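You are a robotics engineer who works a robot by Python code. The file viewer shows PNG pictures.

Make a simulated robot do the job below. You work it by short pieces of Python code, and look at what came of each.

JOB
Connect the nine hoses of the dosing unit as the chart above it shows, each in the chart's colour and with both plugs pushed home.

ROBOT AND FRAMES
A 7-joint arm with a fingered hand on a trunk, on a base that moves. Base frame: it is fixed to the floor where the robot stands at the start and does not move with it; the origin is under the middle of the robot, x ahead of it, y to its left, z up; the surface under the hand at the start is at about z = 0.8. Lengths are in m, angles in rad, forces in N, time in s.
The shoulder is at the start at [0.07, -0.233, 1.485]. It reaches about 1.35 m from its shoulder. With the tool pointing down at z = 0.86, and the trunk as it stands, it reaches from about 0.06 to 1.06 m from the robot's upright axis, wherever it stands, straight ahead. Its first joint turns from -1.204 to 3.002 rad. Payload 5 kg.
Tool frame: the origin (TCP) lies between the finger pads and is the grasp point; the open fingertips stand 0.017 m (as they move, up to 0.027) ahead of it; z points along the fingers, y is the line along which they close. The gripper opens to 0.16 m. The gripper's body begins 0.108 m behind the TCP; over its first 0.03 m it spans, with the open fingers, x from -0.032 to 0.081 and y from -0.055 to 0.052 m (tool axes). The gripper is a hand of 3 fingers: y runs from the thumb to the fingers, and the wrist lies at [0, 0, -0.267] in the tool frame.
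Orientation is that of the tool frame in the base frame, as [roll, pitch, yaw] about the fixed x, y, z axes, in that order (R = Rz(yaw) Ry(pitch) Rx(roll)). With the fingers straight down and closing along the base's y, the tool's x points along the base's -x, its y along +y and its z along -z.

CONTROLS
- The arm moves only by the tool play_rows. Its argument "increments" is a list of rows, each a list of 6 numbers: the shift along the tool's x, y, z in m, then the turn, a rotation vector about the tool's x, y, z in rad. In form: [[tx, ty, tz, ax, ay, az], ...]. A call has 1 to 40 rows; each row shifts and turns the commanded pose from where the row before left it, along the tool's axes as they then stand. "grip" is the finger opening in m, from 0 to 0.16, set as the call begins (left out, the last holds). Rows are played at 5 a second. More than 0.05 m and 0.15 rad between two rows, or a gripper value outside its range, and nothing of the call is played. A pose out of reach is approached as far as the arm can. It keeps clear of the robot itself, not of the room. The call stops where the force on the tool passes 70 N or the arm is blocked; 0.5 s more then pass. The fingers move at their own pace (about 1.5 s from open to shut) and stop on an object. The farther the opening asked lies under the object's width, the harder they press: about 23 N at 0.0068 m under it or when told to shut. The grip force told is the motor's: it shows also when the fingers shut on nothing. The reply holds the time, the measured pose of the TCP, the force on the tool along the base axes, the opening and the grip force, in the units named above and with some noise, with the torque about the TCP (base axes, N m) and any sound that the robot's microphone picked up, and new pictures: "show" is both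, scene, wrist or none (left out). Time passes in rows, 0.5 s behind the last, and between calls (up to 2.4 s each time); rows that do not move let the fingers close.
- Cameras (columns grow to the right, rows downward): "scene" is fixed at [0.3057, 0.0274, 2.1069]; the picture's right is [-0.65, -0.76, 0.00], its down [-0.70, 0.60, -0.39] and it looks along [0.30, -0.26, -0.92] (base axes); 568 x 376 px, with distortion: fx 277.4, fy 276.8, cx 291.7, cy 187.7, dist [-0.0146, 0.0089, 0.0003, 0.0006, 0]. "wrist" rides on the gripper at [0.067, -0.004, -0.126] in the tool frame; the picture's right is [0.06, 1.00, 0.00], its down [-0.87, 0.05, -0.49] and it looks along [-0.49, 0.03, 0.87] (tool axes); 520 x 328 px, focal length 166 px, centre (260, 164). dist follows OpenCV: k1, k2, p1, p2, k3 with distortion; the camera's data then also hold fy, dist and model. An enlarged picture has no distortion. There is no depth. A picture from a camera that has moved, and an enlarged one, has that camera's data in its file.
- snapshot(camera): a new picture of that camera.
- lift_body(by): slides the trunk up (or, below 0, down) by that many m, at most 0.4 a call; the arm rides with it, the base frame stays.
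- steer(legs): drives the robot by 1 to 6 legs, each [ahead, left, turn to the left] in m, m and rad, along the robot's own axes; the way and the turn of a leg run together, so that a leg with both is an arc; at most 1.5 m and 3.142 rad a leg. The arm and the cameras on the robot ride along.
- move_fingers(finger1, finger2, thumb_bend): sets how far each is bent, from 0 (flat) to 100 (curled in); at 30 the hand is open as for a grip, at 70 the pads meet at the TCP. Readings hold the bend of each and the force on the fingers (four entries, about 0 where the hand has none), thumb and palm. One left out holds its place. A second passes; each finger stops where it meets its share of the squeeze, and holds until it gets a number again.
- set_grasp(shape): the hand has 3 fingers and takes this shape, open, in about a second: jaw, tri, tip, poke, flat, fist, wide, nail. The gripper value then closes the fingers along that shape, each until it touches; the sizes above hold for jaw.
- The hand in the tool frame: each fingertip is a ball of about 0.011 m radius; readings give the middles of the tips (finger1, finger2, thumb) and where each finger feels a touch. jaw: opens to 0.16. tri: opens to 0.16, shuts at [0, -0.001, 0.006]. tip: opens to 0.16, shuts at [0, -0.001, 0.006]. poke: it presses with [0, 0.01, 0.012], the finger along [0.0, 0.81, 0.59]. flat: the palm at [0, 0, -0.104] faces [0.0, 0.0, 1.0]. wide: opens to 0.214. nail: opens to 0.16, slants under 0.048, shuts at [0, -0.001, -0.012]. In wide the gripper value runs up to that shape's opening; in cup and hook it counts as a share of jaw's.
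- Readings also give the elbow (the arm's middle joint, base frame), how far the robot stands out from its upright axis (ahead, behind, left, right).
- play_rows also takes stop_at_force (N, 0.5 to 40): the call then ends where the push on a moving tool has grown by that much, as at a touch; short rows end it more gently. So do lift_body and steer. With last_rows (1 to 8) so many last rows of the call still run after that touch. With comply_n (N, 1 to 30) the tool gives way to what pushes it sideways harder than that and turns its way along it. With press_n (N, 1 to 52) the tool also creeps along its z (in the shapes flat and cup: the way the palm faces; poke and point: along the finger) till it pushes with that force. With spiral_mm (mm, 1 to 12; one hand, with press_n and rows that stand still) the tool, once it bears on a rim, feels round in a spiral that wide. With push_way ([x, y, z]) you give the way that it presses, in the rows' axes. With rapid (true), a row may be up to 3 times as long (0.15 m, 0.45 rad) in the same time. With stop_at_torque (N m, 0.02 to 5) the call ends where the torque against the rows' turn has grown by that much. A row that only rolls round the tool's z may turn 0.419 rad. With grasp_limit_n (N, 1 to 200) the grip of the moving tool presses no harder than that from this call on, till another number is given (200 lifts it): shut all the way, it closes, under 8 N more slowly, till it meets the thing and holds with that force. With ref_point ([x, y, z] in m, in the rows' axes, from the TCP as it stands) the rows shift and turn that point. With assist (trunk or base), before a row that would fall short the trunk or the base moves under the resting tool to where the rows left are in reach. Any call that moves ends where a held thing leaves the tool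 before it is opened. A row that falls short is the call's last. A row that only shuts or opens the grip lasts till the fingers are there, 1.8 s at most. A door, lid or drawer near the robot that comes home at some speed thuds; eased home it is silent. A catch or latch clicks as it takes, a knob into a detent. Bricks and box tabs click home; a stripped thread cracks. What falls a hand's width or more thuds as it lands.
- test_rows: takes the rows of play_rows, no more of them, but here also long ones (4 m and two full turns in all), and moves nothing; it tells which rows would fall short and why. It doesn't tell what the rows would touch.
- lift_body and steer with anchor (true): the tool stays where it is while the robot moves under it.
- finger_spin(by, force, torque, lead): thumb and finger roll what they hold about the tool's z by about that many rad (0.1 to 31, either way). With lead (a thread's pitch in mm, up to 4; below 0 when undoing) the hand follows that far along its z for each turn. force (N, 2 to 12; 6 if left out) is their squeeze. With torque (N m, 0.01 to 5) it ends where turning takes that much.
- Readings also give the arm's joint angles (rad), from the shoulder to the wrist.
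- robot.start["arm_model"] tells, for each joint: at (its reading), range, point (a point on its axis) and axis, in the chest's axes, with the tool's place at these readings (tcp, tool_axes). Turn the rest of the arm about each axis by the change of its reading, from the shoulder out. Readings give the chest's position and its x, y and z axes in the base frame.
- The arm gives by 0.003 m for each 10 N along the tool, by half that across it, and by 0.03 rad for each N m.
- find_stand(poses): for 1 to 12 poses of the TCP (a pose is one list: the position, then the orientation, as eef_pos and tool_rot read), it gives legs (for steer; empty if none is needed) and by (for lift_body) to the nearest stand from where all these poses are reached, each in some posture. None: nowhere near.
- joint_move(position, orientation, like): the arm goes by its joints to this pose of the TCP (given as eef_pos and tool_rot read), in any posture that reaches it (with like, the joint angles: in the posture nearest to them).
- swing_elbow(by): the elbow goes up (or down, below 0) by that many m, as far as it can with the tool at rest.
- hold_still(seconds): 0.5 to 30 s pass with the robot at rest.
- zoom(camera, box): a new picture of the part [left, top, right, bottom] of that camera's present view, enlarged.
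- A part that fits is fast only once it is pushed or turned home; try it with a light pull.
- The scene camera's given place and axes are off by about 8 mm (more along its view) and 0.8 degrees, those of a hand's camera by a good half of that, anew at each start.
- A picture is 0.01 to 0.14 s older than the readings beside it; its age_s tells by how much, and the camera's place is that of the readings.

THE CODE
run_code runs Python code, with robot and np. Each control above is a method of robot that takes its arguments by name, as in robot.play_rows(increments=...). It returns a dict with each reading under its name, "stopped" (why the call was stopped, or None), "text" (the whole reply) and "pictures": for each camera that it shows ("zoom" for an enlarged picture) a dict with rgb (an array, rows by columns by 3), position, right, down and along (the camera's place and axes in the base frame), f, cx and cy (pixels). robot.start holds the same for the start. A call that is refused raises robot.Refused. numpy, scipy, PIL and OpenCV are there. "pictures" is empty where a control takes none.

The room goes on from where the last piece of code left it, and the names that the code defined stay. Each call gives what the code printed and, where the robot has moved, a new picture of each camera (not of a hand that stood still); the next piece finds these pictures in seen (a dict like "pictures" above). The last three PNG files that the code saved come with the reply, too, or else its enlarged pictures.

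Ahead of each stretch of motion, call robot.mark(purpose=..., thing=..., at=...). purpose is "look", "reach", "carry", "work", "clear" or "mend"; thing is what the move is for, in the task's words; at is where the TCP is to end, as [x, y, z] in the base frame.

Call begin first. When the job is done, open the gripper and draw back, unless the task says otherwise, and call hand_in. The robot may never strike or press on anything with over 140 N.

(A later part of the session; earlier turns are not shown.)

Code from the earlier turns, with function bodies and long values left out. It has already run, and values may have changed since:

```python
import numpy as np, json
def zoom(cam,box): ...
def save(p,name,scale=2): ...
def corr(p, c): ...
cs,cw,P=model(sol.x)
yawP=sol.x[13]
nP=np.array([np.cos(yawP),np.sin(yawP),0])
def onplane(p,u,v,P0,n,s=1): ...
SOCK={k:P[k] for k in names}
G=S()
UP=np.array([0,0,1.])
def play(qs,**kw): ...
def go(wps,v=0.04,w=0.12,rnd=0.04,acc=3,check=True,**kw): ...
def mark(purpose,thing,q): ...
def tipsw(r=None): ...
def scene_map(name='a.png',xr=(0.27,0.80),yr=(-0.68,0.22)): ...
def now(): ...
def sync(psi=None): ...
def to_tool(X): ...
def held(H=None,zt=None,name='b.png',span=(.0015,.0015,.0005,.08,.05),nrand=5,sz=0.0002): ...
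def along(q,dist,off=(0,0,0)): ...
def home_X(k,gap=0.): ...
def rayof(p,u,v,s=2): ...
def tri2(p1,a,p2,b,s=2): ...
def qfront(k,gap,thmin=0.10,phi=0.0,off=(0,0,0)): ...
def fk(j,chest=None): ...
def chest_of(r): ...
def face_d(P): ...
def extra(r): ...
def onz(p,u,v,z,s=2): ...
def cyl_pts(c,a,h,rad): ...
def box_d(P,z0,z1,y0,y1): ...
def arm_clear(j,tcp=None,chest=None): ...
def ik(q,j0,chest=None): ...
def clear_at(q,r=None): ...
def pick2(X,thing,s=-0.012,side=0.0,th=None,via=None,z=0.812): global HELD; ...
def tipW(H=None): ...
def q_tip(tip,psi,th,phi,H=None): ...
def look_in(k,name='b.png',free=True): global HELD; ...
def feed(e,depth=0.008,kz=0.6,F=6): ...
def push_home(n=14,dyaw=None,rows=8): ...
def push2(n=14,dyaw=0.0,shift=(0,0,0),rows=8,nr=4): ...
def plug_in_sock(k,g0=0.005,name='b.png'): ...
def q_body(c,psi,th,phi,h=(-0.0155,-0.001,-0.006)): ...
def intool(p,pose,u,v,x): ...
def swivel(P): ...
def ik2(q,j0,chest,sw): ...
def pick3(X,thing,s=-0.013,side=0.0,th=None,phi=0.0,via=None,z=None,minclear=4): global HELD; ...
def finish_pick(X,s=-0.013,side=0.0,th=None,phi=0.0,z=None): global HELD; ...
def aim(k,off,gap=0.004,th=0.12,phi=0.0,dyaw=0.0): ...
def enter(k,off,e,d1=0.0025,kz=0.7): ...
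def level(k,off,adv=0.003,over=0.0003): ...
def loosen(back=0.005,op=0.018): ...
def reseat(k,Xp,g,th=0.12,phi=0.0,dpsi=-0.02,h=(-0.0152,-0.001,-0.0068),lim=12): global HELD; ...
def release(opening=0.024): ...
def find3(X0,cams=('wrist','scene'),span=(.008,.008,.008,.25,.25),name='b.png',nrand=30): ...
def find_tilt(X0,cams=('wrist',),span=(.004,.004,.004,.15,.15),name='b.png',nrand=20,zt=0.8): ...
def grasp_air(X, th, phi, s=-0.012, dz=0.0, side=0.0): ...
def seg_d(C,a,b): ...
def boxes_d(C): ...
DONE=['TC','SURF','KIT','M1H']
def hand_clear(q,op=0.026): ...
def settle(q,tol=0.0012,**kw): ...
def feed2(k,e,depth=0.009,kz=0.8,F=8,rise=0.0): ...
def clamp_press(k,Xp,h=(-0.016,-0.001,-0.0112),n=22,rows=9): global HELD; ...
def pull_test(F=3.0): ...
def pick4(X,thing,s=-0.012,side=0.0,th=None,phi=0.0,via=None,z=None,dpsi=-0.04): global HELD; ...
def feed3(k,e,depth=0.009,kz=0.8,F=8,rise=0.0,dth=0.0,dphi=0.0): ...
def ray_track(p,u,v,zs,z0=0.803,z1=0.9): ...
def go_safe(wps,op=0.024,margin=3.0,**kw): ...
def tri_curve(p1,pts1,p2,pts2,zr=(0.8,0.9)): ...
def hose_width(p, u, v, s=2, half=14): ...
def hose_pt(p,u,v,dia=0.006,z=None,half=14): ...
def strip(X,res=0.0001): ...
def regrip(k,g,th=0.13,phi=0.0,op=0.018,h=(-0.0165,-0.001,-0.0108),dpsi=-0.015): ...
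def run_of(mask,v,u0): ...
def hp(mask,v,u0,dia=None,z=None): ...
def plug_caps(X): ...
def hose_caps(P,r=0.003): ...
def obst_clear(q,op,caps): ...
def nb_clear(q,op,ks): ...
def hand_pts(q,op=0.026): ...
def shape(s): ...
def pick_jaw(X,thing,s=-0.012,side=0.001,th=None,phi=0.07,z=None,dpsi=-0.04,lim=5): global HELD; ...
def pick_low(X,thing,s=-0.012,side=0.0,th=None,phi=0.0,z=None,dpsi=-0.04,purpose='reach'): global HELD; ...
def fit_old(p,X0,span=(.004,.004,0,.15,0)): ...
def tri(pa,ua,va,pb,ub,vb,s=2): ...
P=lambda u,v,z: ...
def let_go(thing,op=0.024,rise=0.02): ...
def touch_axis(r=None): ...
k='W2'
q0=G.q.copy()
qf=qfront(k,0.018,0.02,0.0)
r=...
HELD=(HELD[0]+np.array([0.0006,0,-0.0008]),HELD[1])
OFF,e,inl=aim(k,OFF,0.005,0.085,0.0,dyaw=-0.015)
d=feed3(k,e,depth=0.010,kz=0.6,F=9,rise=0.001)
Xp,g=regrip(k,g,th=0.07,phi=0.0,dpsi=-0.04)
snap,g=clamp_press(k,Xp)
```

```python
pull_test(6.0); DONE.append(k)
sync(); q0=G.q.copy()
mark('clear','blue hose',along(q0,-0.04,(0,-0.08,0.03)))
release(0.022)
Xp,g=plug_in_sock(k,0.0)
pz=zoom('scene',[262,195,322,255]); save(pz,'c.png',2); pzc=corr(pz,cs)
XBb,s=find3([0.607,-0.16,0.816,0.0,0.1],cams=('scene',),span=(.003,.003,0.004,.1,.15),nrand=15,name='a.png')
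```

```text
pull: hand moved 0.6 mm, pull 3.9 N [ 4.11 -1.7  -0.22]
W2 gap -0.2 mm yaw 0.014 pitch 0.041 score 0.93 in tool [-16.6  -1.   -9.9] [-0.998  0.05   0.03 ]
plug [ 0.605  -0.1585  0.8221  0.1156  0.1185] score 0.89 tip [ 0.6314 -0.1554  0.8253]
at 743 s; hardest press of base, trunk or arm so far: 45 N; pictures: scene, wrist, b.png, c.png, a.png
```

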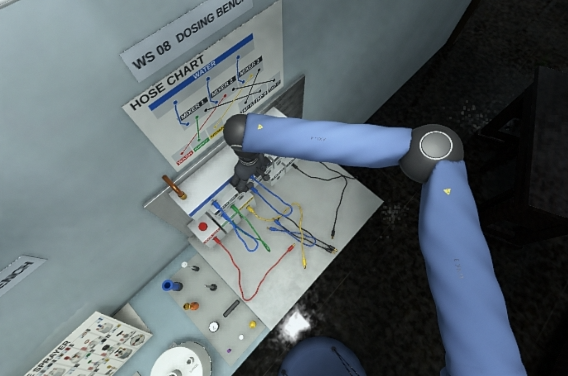

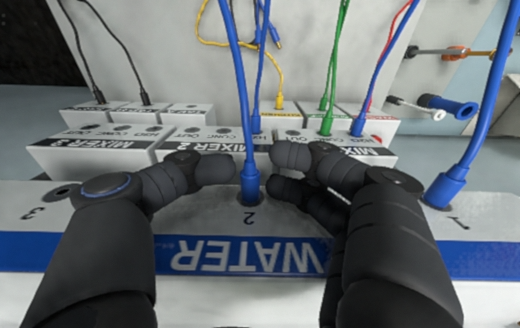

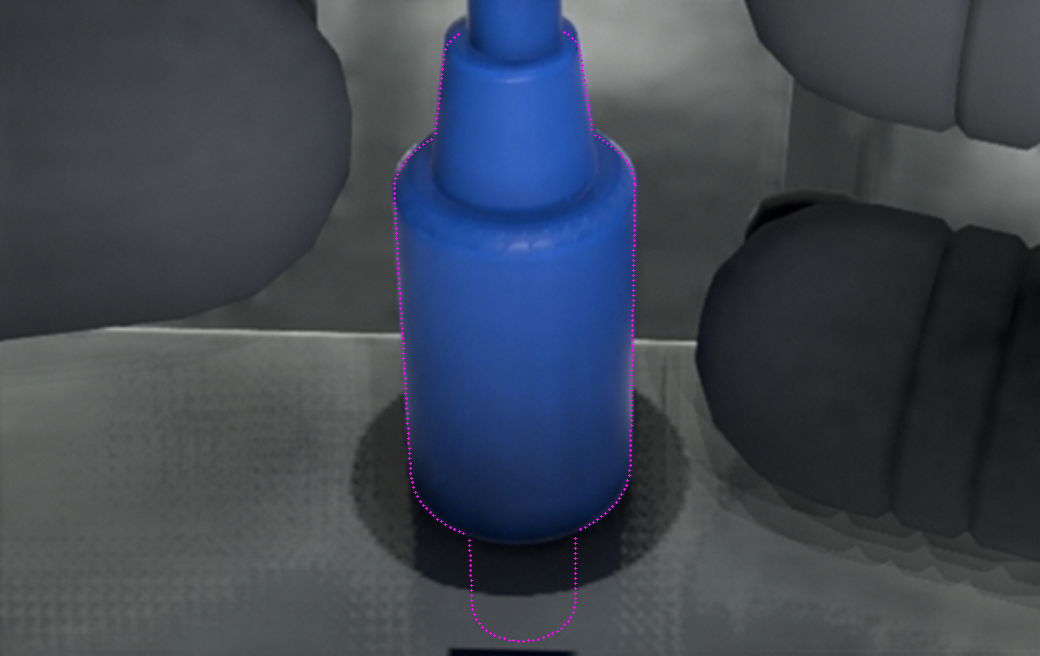

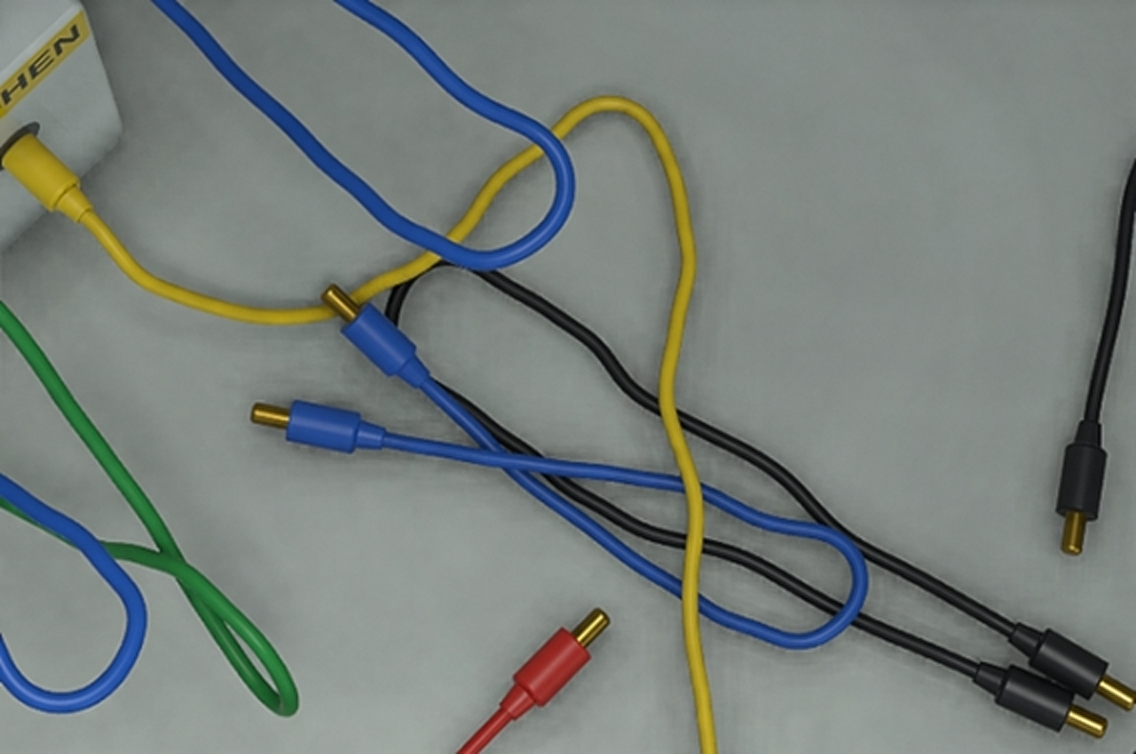

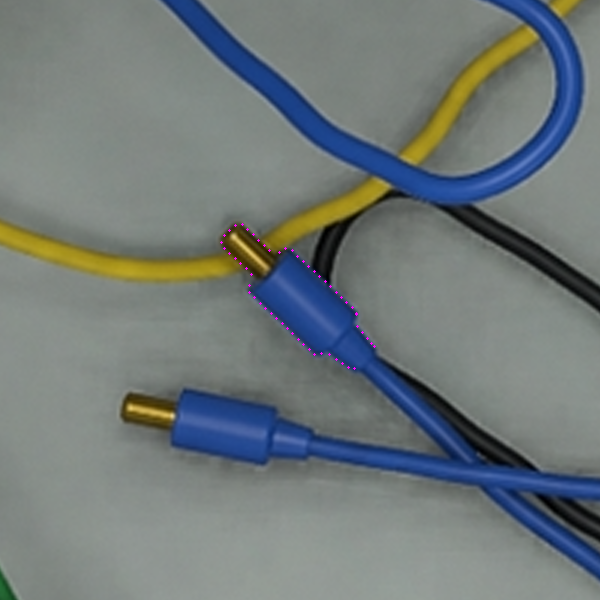

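```python
sync(); q0=G.q.copy()
hq=np.r_[0.592,-0.166,0.856,0.1,0.12,0.25]
mark('reach','blue hose',hq)
r=go_safe([along(q0,-0.008,(0,0,0.03)),np.r_[0.665,-0.215,1.205,0.07,0.08,0.05],np.r_[0.60,-0.29,1.12,0.1,0.1,0.15],np.r_[0.585,-0.265,0.90,0.1,0.12,0.25],np.r_[0.59,-0.20,0.862,0.1,0.12,0.25],hq],op=0.024,margin=1.0,v=0.035,w=0.12,rnd=0.035,grasp_limit_n=200); sync(); tipsw()
pw=robot.snapshot(camera='wrist')['pictures']['wrist']; save(pw,'a.png',2); pwc=corr(pw,cw)
X,s=find3([0.605,-0.158,0.821,0.11,0.12],cams=('wrist',),span=(.003,.003,0.005,.1,.15),nrand=25)
```

```text
least room unit 3.7 at row 0 of 18
t 747.5 pos [0.5885, -0.1633, 0.8435] F [0.3, 0.6, -0.2] open 0.0223 ff 0.1 stop None j [1.384, 0.838, -2.033, 1.477, -0.737, 0.075, 0.555]
   pinch [ 0.5874 -0.1663  0.8551  0.0981  0.1124  0.2461] off mm [-4.6 -0.4 -1. ] rot mrad [-4.6  6.9 -0.1]
  F [0.3, 0.6, -0.2] forces [0.0, 0.0, 0.0] ff 0.1 tips [[0.0149, 0.0219, -0.0125], [-0.0146, 0.0221, -0.0111], [-0.0003, -0.0239, -0.0131]] 
  world [[0.5705, -0.1464, 0.8593], [0.5999, -0.1437, 0.8612], [0.5899, -0.1896, 0.8503]] touch [] t 747.5
plug [ 0.6034 -0.1582  0.8247  0.1595  0.371 ] score 0.85 tip [ 0.6281 -0.1542  0.8344]
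at 748 s; hardest press of base, trunk or arm so far: 45 N; pictures: scene, wrist, a.png, b.png
```

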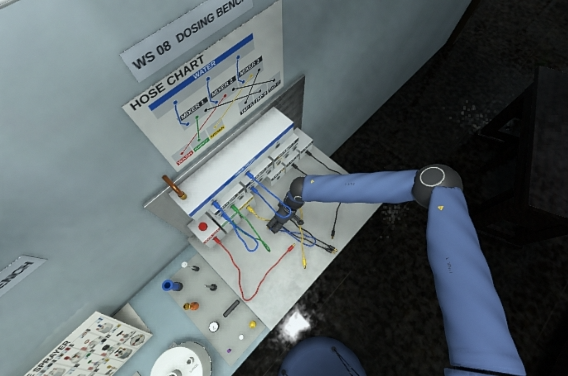

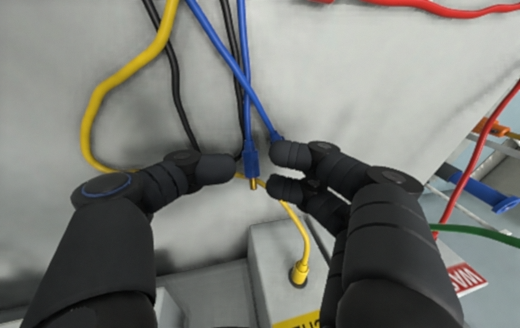

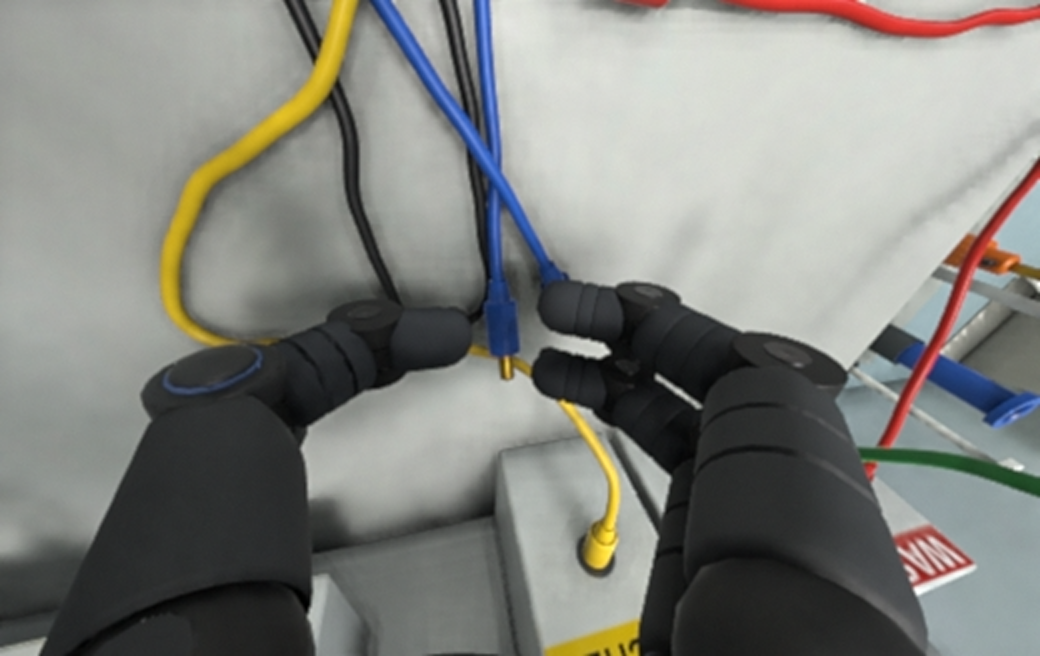

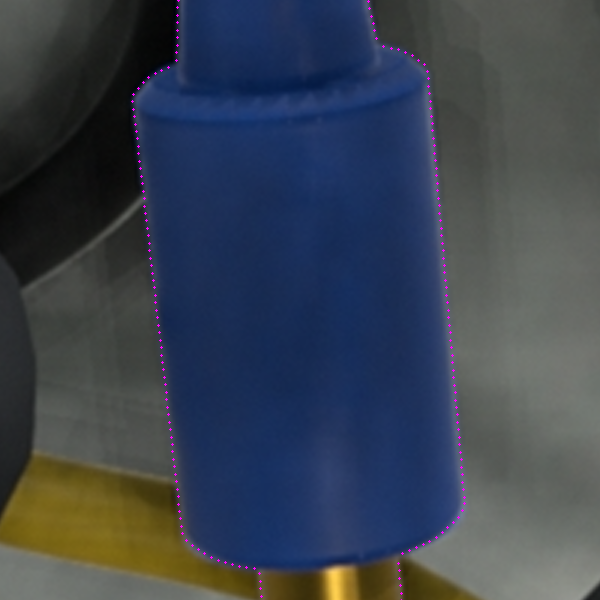

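```python
X[4]=0.3
P=lambda u,v,z:onz(pwc,u,v,z)
XBa=np.array([0.5935,-0.1235,0.808,0.66,0])
caps=plug_caps(XBa)+hose_caps([P(545,262,0.809),P(500,180,0.813),P(440,90,0.812)])+hose_caps([P(345,120,0.803),P(355,220,0.803),P(395,295,0.803)])
for dz in(0.002,0.004,0.006):
    gq=grasp_air(X,0.2,0.2,s=-0.0105,dz=dz); print(dz,gq.round(4),np.round(np.array(obst_clear(gq,0.022,caps))*1000,1))
gq=grasp_air(X,0.2,0.2,s=-0.0105,dz=0.0035); gq[3]-=0.02
sync(); mark('reach','blue hose',gq)
r=go([gq+[0,0,0.012,0,0,0]],v=0.012,w=0.07,acc=2); sync()
r=go([gq+[0,0,0.004,0,0,0],gq],v=0.005,acc=1,rnd=0.002,stop_at_force=3.0,check=False); extra(r); sync(); print((G.q-gq).round(4))
X2,s=find3(X,cams=('wrist',),span=(.002,.002,0.003,.1,.1),nrand=10); print(to_tool(X2))
```

```text
0.002 [ 0.5932 -0.1603  0.8235  0.2223  0.2     0.2   ] [1.2 7.4]
0.004 [ 0.5929 -0.1607  0.8254  0.2223  0.2     0.2   ] [3.2 9.3]
0.006 [ 0.5926 -0.1612  0.8273  0.2223  0.2     0.2   ] [ 5.2 11.2]
t 748.6 pos [0.5963, -0.1571, 0.8247] F [-0.4, 0.1, 0.4] open 0.0223 ff 0.2 stop None j [1.379, 0.829, -2.072, 1.491, -0.651, 0.005, 0.471]
   pinch [ 0.5944 -0.1599  0.8362  0.2012  0.1991  0.2026] off mm [ 1.4  0.7 -0.7] rot mrad [ 2.4  1.4 -0.9]
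t 749.8 pos [0.5981, -0.1581, 0.8127] F [0.5, -0.3, 0.1] open 0.0223 ff 0.0 stop None j [1.361, 0.819, -2.07, 1.475, -0.639, -0.002, 0.464]
   pinch [ 0.5962 -0.1609  0.8242  0.2002  0.203   0.1985] off mm [ 3.2 -0.3 -0.7] rot mrad [-0.8 -3.2 -2.7]
[ 0.002   0.0005  0.0004  0.0002  0.0039 -0.002 ]
plug [ 0.6044 -0.1586  0.823   0.1501  0.4276] score 0.91 tip [ 0.6285 -0.155   0.8341]
(array([-0.0089, -0.0009, -0.008 ]), array([-0.9741,  0.0348, -0.2233]))
at 750 s; hardest press of base, trunk or arm so far: 45 N; pictures: scene, wrist, b.png
```

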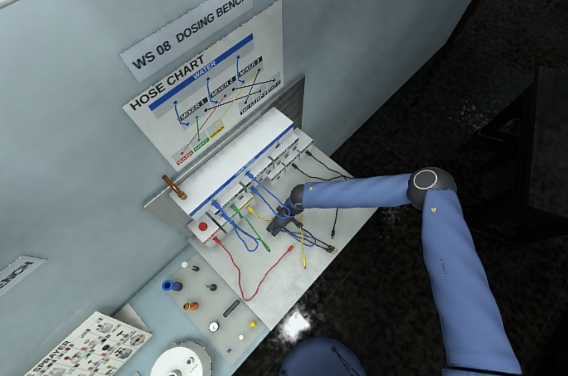

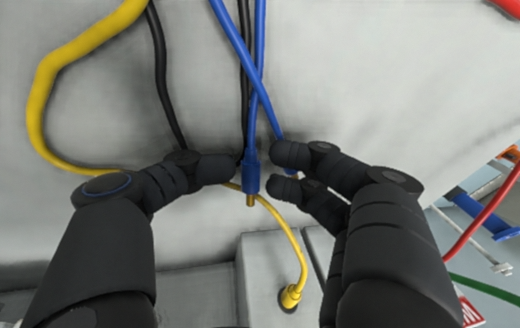

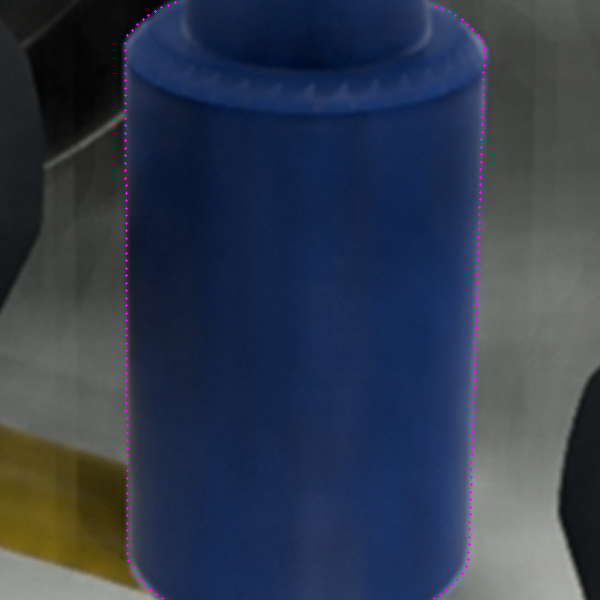

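```python
gq2=grasp_air(X2,0.30,0.2,s=-0.011,dz=0.0025); gq2[3]-=0.02; print(gq2.round(4),np.round(np.array(obst_clear(gq2,0.02,caps))*1000,1))
sync(); q0=G.q.copy()
r=play(np.array([q0+(gq2-q0)*0.5,gq2]+[gq2]*5),grip=0.0,grasp_limit_n=6); tipsw(); extra(r)
print([None if c is None else (np.array(c)*1000).round(1) for c in G.last.get('touch',[])])
HELD=to_tool(X2); HELD,sc=held(HELD,span=(.003,.003,.001,.2,.1),nrand=10,sz=0.001)
```

```text
[ 0.5939 -0.1607  0.8208  0.2226  0.3     0.2   ] [-2.7  4.9]
t 751.7 pos [0.5966, -0.1583, 0.8087] F [0.3, 0.3, 0.7] open 0.0084 ff 4.2 stop None j [1.333, 0.857, -2.063, 1.517, -0.543, -0.07, 0.426]
   pinch [ 0.5937 -0.1613  0.82    0.2191  0.2939  0.198 ] off mm [-0.3 -0.6 -0.9] rot mrad [-3.3  5.4 -2.3]
  F [0.3, 0.3, 0.7] forces [1.8, 1.4, 3.3] ff 4.2 tips [[0.0145, 0.0115, -0.012], [-0.0149, 0.0168, -0.0122], [0.0, -0.0185, -0.0135]] 
  world [[0.5775, -0.1525, 0.8181], [0.6042, -0.143, 0.8277], [0.5973, -0.1793, 0.8177]] touch [[0.5822, -0.1601, 0.8137], [0.6076, -0.1507, 0.8243], [0.5953, -0.1683, 0.8168]] t 751.7
[array([12.5,  2.3, -8.6]), array([-16. ,   8. , -10.1]), array([  0.4,  -7.7, -10.4])]
held [ 0.6042 -0.1613  0.8213  0.1849  0.3713] score 0.86 in tool mm [-10.2  -0.5  -9.5] [-0.996  0.038 -0.078]
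at 752 s; hardest press of base, trunk or arm so far: 45 N; pictures: scene, wrist, b.png
```

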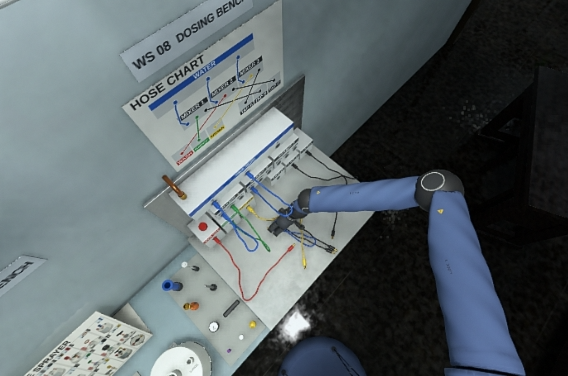

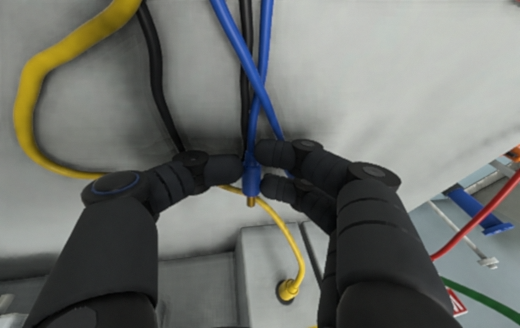

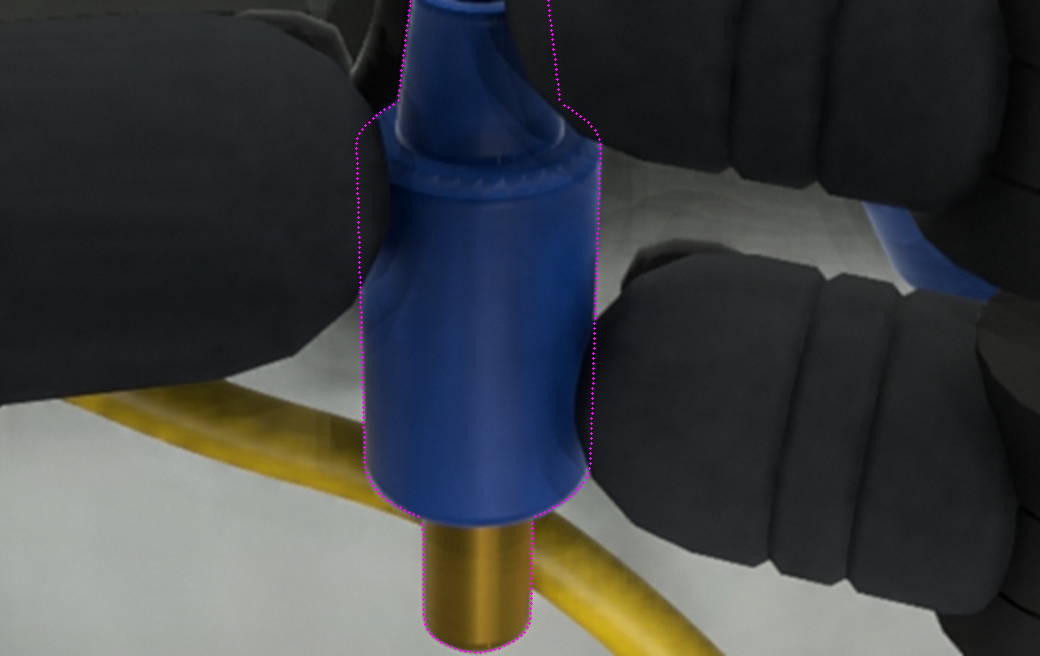

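```python
tv=scene_map('a.png')
p=robot.snapshot(camera='scene')['pictures']['scene']
z=zoom('scene',[150,90,420,340]); save(z,'c.png') if False else None
import inspect
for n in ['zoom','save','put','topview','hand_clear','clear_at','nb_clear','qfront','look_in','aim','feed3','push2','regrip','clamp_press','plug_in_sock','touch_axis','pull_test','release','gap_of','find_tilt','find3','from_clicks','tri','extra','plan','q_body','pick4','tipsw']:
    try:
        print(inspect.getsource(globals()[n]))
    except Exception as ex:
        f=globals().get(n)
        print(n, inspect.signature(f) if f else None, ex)
```

```text
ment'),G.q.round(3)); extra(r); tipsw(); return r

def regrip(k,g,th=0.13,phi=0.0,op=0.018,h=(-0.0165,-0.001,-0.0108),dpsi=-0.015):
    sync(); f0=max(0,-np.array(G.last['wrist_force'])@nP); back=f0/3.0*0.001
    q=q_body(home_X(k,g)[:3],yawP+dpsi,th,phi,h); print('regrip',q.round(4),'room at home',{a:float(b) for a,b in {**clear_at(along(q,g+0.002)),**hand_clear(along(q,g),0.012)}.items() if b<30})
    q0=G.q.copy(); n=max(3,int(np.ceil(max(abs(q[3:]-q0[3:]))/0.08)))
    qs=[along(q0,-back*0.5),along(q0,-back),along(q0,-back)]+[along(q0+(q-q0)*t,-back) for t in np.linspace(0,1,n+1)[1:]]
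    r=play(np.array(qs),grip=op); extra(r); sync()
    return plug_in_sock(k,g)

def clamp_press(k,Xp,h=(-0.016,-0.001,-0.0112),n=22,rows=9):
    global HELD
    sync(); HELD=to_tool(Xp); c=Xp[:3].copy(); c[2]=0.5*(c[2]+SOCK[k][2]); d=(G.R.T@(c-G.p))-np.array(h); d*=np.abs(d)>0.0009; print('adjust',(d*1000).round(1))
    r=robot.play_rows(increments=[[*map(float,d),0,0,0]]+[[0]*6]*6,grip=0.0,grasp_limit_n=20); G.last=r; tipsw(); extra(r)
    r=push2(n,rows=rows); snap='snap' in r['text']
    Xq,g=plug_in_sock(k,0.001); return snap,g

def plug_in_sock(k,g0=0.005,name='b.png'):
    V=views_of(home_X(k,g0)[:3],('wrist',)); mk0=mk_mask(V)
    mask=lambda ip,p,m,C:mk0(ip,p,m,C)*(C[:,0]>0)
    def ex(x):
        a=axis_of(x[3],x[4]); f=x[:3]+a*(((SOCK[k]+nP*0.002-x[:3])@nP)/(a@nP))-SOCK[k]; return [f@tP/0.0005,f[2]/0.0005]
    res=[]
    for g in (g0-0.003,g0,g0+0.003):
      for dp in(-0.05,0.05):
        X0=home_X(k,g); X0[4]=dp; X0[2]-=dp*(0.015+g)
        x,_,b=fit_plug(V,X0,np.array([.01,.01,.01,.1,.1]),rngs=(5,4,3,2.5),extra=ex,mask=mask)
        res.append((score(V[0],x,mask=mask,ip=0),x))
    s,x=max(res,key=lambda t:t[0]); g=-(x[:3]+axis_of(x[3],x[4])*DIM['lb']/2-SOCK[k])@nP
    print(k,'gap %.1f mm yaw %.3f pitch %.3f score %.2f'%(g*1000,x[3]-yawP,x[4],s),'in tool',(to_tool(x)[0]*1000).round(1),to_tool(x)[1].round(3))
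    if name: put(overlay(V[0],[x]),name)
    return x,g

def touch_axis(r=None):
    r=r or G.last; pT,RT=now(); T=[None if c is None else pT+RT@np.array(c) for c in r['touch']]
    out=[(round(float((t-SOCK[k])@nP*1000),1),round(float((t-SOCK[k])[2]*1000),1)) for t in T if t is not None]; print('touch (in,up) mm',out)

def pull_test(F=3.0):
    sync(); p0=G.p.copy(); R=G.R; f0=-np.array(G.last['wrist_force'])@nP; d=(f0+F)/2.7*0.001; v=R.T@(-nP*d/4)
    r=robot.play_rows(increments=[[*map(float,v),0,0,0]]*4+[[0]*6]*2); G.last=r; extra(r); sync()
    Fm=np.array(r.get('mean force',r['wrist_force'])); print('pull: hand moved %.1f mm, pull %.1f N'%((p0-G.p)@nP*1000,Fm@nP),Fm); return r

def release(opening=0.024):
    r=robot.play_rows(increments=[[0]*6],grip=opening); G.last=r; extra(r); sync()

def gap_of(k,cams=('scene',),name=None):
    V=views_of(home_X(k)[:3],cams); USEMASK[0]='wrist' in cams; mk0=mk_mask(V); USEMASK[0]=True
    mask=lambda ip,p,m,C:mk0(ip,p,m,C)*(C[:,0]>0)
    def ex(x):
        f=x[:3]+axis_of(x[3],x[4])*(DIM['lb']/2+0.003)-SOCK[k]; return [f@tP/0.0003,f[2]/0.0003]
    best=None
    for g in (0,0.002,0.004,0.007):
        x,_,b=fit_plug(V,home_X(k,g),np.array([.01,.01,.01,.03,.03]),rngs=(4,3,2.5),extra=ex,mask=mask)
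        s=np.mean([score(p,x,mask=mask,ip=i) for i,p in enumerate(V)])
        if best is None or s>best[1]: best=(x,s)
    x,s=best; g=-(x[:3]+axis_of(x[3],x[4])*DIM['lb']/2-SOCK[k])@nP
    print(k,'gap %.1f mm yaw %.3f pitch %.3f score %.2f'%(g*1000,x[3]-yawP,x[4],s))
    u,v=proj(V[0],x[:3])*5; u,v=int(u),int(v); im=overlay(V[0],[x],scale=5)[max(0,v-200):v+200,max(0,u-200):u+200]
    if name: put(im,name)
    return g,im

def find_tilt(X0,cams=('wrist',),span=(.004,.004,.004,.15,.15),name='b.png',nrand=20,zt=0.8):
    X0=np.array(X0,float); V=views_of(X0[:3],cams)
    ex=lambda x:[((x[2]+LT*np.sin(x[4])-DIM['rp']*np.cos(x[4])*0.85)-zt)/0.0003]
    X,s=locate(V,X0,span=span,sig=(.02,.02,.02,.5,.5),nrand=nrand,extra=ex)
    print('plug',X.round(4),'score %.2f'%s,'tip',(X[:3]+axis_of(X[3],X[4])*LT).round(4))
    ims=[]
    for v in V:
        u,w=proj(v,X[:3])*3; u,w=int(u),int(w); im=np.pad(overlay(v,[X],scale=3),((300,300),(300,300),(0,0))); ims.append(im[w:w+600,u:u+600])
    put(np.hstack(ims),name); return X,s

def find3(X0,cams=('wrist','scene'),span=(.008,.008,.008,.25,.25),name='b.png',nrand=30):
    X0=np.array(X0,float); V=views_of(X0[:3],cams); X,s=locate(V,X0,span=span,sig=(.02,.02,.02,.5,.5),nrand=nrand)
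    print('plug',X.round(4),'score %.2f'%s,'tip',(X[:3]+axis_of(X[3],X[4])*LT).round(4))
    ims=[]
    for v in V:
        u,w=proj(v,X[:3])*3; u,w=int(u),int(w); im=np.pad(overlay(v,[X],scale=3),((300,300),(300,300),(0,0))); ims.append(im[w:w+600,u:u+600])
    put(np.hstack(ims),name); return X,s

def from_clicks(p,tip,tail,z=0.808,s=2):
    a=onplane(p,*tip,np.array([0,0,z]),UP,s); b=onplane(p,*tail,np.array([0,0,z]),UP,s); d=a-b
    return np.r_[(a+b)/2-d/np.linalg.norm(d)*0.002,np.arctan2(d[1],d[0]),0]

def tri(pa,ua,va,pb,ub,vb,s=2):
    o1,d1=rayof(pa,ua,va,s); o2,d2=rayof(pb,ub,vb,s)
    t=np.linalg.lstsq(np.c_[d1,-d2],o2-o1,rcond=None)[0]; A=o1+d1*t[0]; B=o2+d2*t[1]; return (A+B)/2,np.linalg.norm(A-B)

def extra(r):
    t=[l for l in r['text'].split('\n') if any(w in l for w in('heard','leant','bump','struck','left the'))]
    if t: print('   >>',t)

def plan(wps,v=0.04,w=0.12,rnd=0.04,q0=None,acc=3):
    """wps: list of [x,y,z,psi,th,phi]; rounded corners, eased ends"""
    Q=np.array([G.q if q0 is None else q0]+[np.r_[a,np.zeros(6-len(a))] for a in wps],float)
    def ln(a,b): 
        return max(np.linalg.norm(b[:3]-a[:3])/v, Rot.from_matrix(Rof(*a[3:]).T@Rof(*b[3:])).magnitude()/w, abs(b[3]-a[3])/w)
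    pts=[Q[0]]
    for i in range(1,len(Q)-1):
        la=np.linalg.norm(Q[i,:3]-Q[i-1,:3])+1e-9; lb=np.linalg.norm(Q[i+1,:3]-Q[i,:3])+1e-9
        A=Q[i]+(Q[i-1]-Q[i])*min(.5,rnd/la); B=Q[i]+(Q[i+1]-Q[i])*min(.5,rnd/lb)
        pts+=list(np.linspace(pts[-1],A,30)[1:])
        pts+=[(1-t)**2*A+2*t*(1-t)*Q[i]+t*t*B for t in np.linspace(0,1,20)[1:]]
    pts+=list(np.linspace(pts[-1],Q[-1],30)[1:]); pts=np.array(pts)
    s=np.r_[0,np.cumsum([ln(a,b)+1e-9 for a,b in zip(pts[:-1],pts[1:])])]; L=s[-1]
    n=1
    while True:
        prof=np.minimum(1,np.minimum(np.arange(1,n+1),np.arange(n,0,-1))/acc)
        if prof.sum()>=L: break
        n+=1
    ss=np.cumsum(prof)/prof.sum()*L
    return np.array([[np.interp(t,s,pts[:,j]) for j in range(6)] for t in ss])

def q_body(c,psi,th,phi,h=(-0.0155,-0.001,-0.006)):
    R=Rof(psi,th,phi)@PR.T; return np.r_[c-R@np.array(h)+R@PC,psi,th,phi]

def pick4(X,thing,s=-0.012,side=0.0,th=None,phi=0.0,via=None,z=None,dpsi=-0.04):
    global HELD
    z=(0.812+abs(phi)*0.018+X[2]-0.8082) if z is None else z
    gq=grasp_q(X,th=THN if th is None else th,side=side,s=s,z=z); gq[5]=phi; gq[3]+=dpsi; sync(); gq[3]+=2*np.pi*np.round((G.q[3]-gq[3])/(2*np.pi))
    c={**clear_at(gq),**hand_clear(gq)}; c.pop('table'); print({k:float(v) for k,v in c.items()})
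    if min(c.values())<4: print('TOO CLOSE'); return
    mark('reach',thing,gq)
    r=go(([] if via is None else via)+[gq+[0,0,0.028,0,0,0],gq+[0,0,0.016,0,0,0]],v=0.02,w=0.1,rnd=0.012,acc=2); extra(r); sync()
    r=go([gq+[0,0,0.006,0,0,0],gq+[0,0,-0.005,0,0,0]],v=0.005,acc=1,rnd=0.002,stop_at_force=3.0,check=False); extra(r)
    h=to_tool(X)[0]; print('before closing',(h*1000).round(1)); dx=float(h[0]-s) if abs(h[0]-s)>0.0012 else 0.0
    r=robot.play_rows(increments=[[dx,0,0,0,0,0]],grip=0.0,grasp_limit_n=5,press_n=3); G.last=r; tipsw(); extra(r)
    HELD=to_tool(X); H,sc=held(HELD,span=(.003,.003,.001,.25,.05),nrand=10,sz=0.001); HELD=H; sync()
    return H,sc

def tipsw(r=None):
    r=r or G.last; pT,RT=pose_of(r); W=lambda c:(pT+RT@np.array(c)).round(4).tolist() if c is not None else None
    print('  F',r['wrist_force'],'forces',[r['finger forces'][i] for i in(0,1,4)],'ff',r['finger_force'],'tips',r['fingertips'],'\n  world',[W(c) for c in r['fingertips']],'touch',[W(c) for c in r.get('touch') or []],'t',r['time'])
at 752 s; hardest press of base, trunk or arm so far: 45 N; pictures: a.png
```

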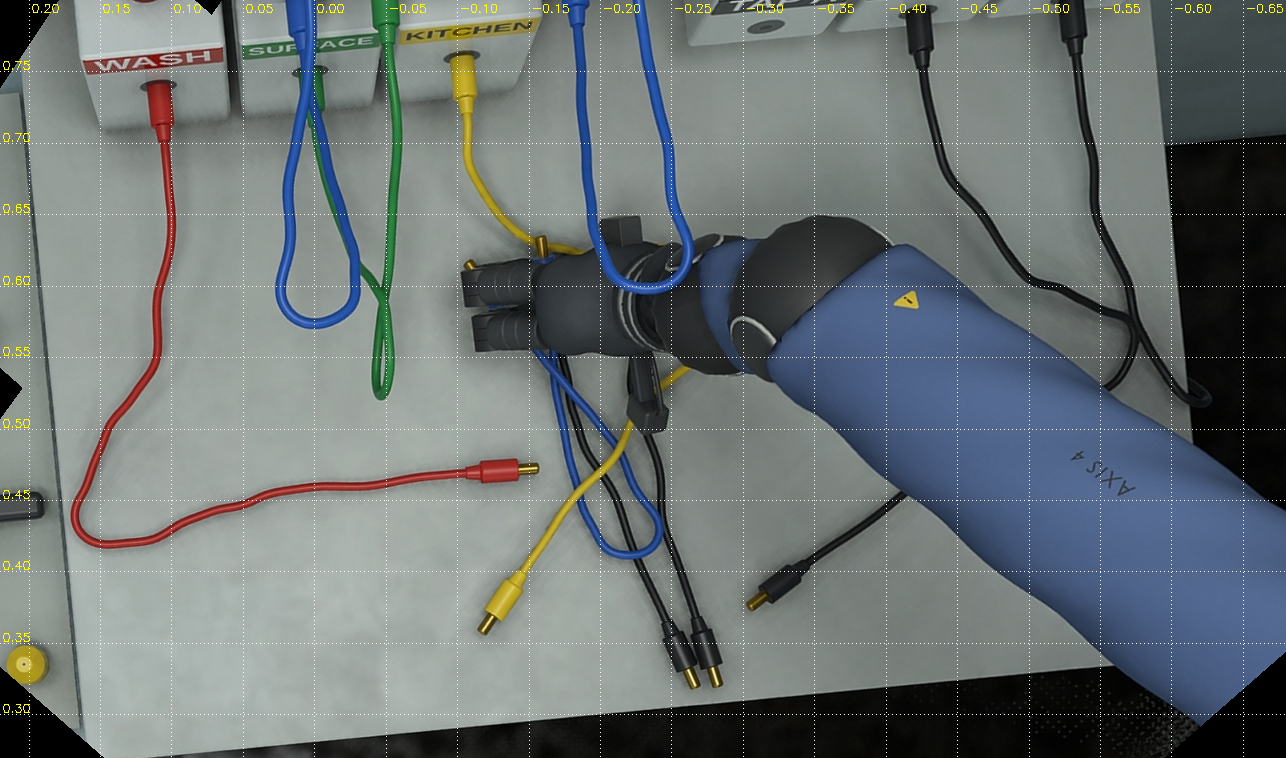

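```python
c=home_X('TA',0.0)[:3]
hose=[SOCK['M3H']-nP*0.035, SOCK['M3H']-nP*0.08+[0,0,-0.012], SOCK['M3H']-nP*0.14+[0,0,-0.04], SOCK['M3H']-nP*0.2+[0,0,-0.02],SOCK['M3H']-nP*0.2+[0,0,0.05],SOCK['W3']-nP*0.1+[0,0,-0.03],SOCK['W3']-nP*0.035]
for th in (0.15,0.22,0.3,0.4):
    for phi in (0,0.2,0.3,0.4,0.5):
        q=q_body(c,yawP-0.02,th,phi,(-0.0155,-0.001,-0.0108))
        print(th,phi,'M3H,W3,TB',nb_clear(q,0.014,['M3H','W3','TB']),'hose %.1f'%(obst_clear(q,0.014,hose_caps(hose))[0]*1000),{a:float(b) for a,b in {**clear_at(q),**hand_clear(q,0.014)}.items() if b<25})
```

```text
0.15 0 M3H,W3,TB [-22.8, 14.3, 34.4] hose -28.5 {'j5': 23.1, 'l56': 24.6, 'j6': 9.6, 'l7': 11.9, 'unit': 1.4}
0.15 0.2 M3H,W3,TB [-24.7, 26.3, 21.7] hose -31.2 {'j6': 13.5, 'l7': 12.5, 'unit': 1.4, 'plug TB': 21.7}
0.15 0.3 M3H,W3,TB [-21.5, 43.5, 15.5] hose -26.4 {'j6': 17.1, 'l7': 12.9, 'unit': 1.5, 'plug TB': 15.5}
0.15 0.4 M3H,W3,TB [-10.9, 64.0, 9.9] hose -14.3 {'j6': 13.7, 'l7': 13.1, 'unit': 1.5, 'plug TB': 9.9}
0.15 0.5 M3H,W3,TB [-0.7, 86.1, 6.1] hose -3.2 {'j6': 9.9, 'l7': 13.5, 'unit': 1.6, 'plug TB': 6.1}
0.22 0 M3H,W3,TB [-13.9, 26.9, 34.1] hose -28.8 {'l7': 22.9, 'unit': 1.6}
0.22 0.2 M3H,W3,TB [-15.1, 36.8, 21.7] hose -31.0 {'l7': 23.7, 'unit': 1.6, 'plug TB': 21.7}
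0.22 0.3 M3H,W3,TB [-13.3, 52.0, 15.3] hose -27.4 {'l7': 23.9, 'unit': 1.6, 'plug TB': 15.3}
0.22 0.4 M3H,W3,TB [-5.5, 70.7, 10.1] hose -15.0 {'l7': 24.2, 'unit': 1.6, 'plug TB': 10.1}
0.22 0.5 M3H,W3,TB [3.0, 91.3, 6.9] hose -4.3 {'l7': 24.5, 'unit': 1.7, 'plug TB': 6.9}
0.3 0 M3H,W3,TB [-3.0, 43.6, 33.8] hose -29.5 {'unit': 1.7}
0.3 0.2 M3H,W3,TB [-4.0, 51.6, 21.2] hose -31.1 {'unit': 1.7, 'plug TB': 21.2}
0.3 0.3 M3H,W3,TB [-3.0, 64.4, 15.3] hose -29.2 {'unit': 1.7, 'plug TB': 15.3}
0.3 0.4 M3H,W3,TB [2.1, 80.8, 10.8] hose -16.6 {'unit': 1.7, 'plug TB': 10.8}
0.3 0.5 M3H,W3,TB [9.0, 99.6, 8.4] hose -5.4 {'unit': 1.7, 'plug TB': 8.4}
0.4 0 M3H,W3,TB [10.8, 66.2, 33.4] hose -30.3 {'unit': 1.8}
0.4 0.2 M3H,W3,TB [10.0, 72.4, 20.8] hose -30.9 {'unit': 1.8, 'plug TB': 20.8}
0.4 0.3 M3H,W3,TB [10.4, 82.7, 15.7] hose -31.8 {'unit': 1.8, 'plug TB': 15.7}
0.4 0.4 M3H,W3,TB [12.9, 96.5, 12.2] hose -19.3 {'unit': 1.8, 'plug TB': 12.2}
0.4 0.5 M3H,W3,TB [18.0, 112.7, 10.9] hose -6.8 {'unit': 1.8, 'plug TB': 10.9}
at 752 s; hardest press of base, trunk or arm so far: 45 N; pictures: none, as the robot has not moved
```

```python
sync(); q0=G.q.copy()
qe=np.array([0.59,-0.285,1.04,0.25,0.12,0.08])
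mark('carry','blue hose',qe)
r=play(np.array([q0+[0,0,z,0,0,0] for z in (0.001,0.004,0.008,0.012)]),grip=0.0,grasp_limit_n=13); tipsw()
H,sc=held(HELD,span=(.003,.003,.002,.2,.1),nrand=8,sz=0.001)
```

```text
t 753.0 pos [0.5955, -0.1593, 0.8206] F [-0.9, 0.3, -0.6] open 0.0074 ff 9.9 stop None j [1.347, 0.869, -2.054, 1.538, -0.562, -0.075, 0.431]
   pinch [ 0.5926 -0.1623  0.8319  0.2191  0.2939  0.198 ] off mm [-1.3  0.8 -1. ] rot mrad [ 1.9 -0.4 -1.4]
  F [-0.9, 0.3, -0.6] forces [3.5, 3.8, 8.2] ff 9.9 tips [[0.0146, 0.01, -0.0125], [-0.0147, 0.0167, -0.0123], [0.0002, -0.0175, -0.013]] 
  world [[0.5765, -0.155, 0.8302], [0.6029, -0.1441, 0.8396], [0.5959, -0.1793, 0.8293]] touch [[0.5802, -0.1608, 0.8262], [0.6068, -0.1527, 0.8362], [0.5956, -0.1703, 0.8279]] t 753.0
held [ 0.6034 -0.1583  0.8335  0.1649  0.3817] score 0.80 in tool mm [-10.5  -0.9  -9.1] [-0.996  0.024 -0.091]
at 753 s; hardest press of base, trunk or arm so far: 45 N; pictures: scene, wrist, b.png
```

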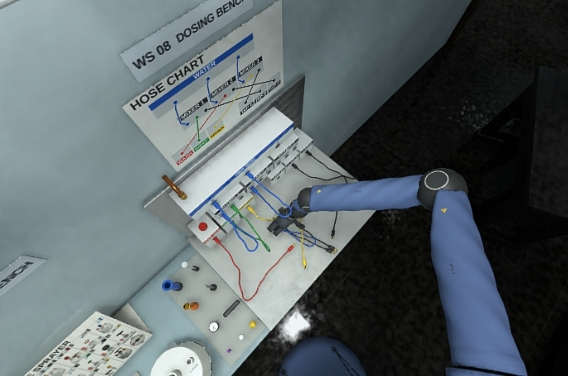

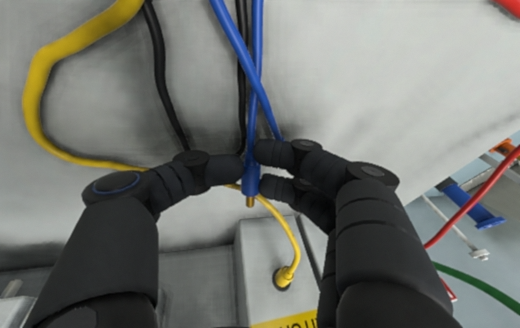

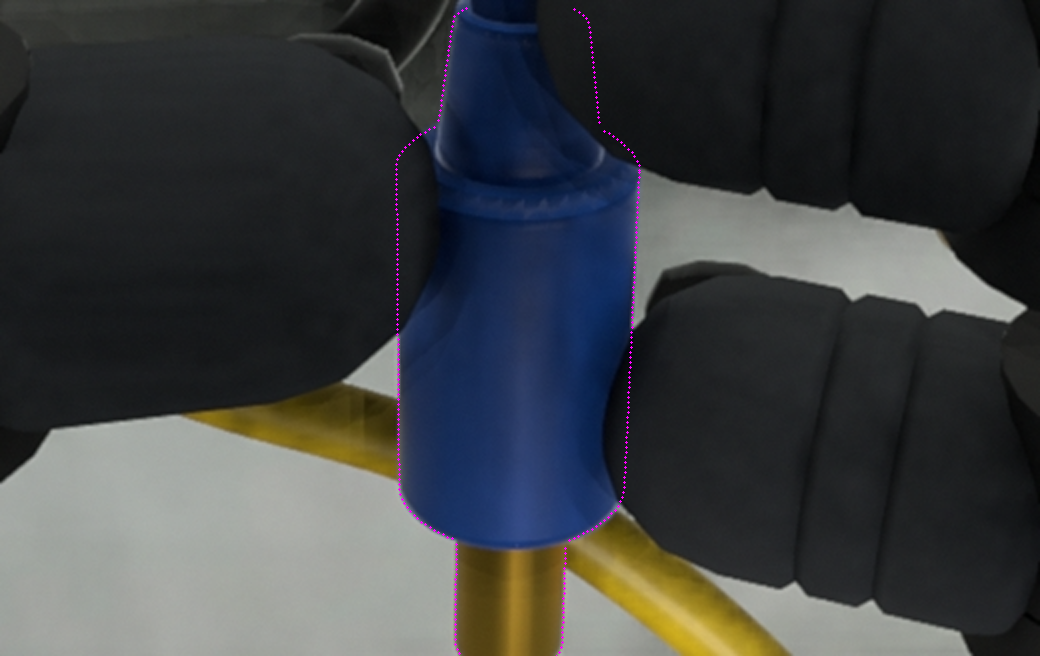

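```python
HELD=H; sync()
r=go_safe([[0.595,-0.22,0.865,0.23,0.24,0.18],[0.595,-0.285,0.92,0.25,0.16,0.12],qe],op=0.008,v=0.028,w=0.08,rnd=0.04); tipsw()
z=zoom('scene',[215,165,375,305]); save(z,'a.png',1)
```

```text
least room plug KIT 92.1 at row 0 of 12
t 755.9 pos [0.5913, -0.2853, 1.0261] F [-0.9, 0.9, -1.1] open 0.0051 ff 13.3 stop None j [1.73, 0.991, -2.122, 1.616, -1.002, 0.093, 0.37]
   pinch [ 0.5901 -0.2866  1.038   0.2581  0.1274  0.0819] off mm [ 0.1 -1.6 -2. ] rot mrad [ 3.7 -6.7  7.5]
  F [-0.9, 0.9, -1.1] forces [6.3, 5.7, 11.6] ff 13.3 tips [[0.0148, 0.0104, -0.0112], [-0.0157, 0.0149, -0.0122], [-0.0001, -0.0166, -0.0127]] 
  world [[0.5733, -0.2801, 1.0361], [0.6014, -0.2685, 1.0414], [0.5943, -0.3027, 1.0373]] touch [[0.58, -0.2856, 1.0282], [0.6028, -0.2763, 1.0388], [0.593, -0.2928, 1.035]] t 755.9
at 757 s; hardest press of base, trunk or arm so far: 45 N; pictures: scene, wrist, a.png
```

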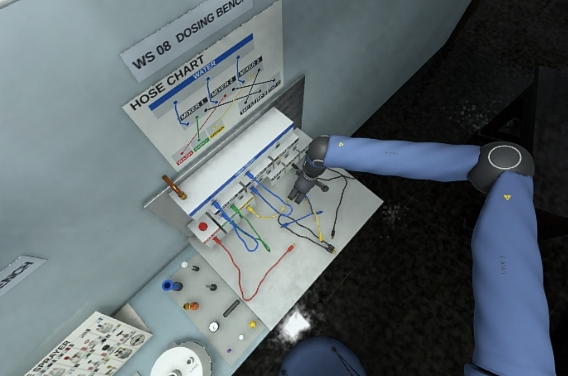

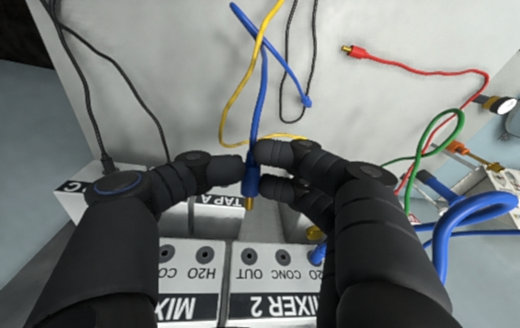

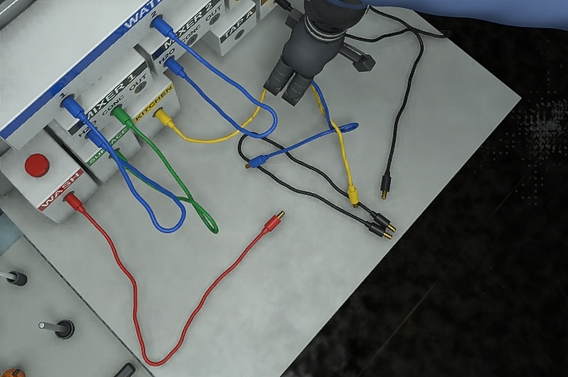

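```python
z1=zoom('scene',[275,185,345,255]); z2=zoom('wrist',[195,0,335,140])
save(z1,'a.png',2); save(z2,'b.png',2)
```

```text
at 757 s; hardest press of base, trunk or arm so far: 45 N; pictures: a.png, b.png
```

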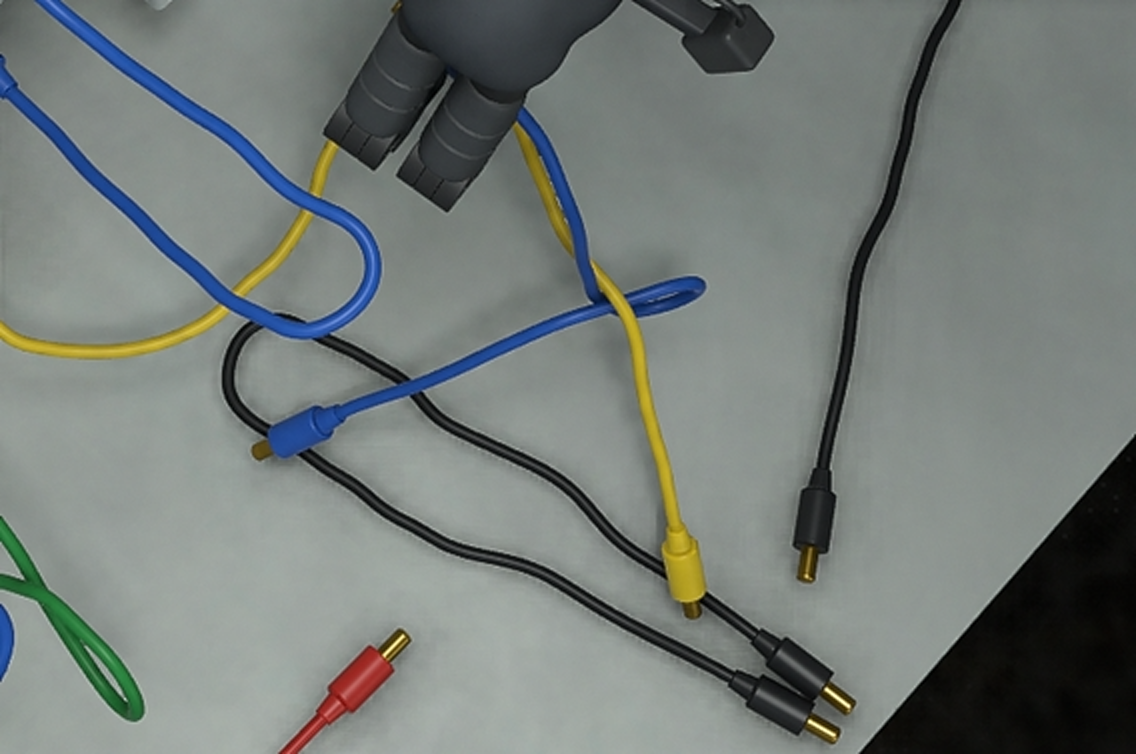

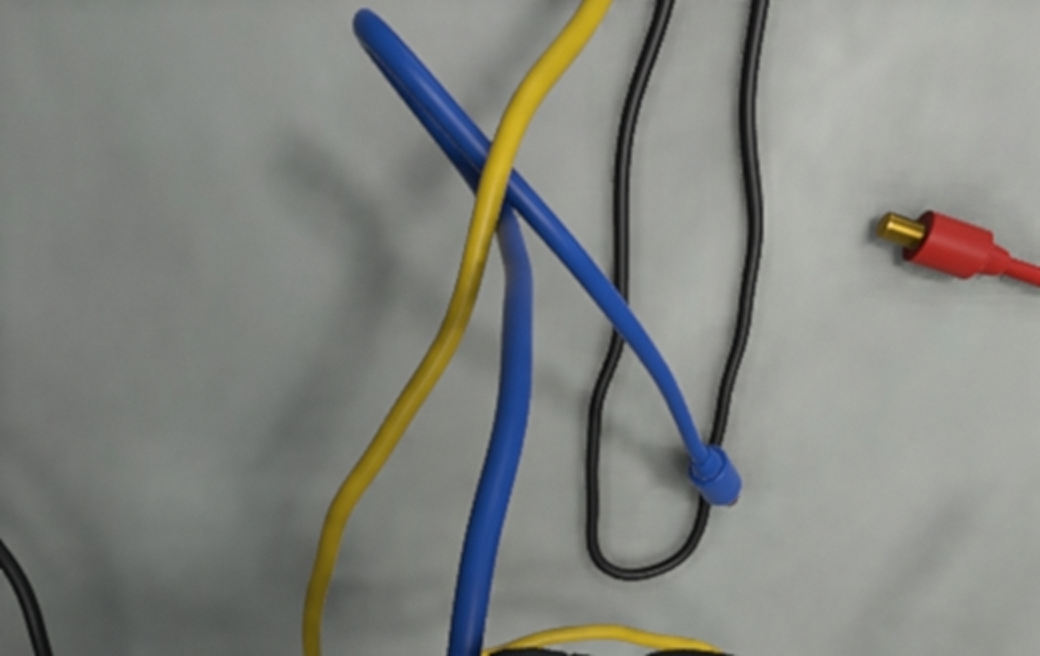

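```python
a=corr(z1,cs); b=corr(z2,cw)
for nm,(u,v,u2,v2) in dict(apex=(700,286,365,20),cross=(625,305,500,165),far=(298,432,715,475),handleg=(590,280,515,260),k1loop=(228,370,650,570)).items():
    P,e=tri(a,u,v,b,u2,v2); print(nm,P.round(3),round(e,4))
print(onplane(a,692,610,np.array([0,0,0.805]),UP,2),onplane(a,682,565,np.array([0,0,0.82]),UP,2))
```

```text
apex [ 0.49  -0.336  0.893] 0.001
cross [ 0.504 -0.3    0.909] 0.0052
far [ 0.57  -0.178  0.817] 0.0011
handleg [ 0.519 -0.292  0.925] 0.0062
k1loop [ 0.62  -0.177  0.792] 0.0058
[ 0.3982 -0.2579  0.805 ] [ 0.4142 -0.2648  0.82  ]
at 757 s; hardest press of base, trunk or arm so far: 45 N; pictures: none, as the robot has not moved
```

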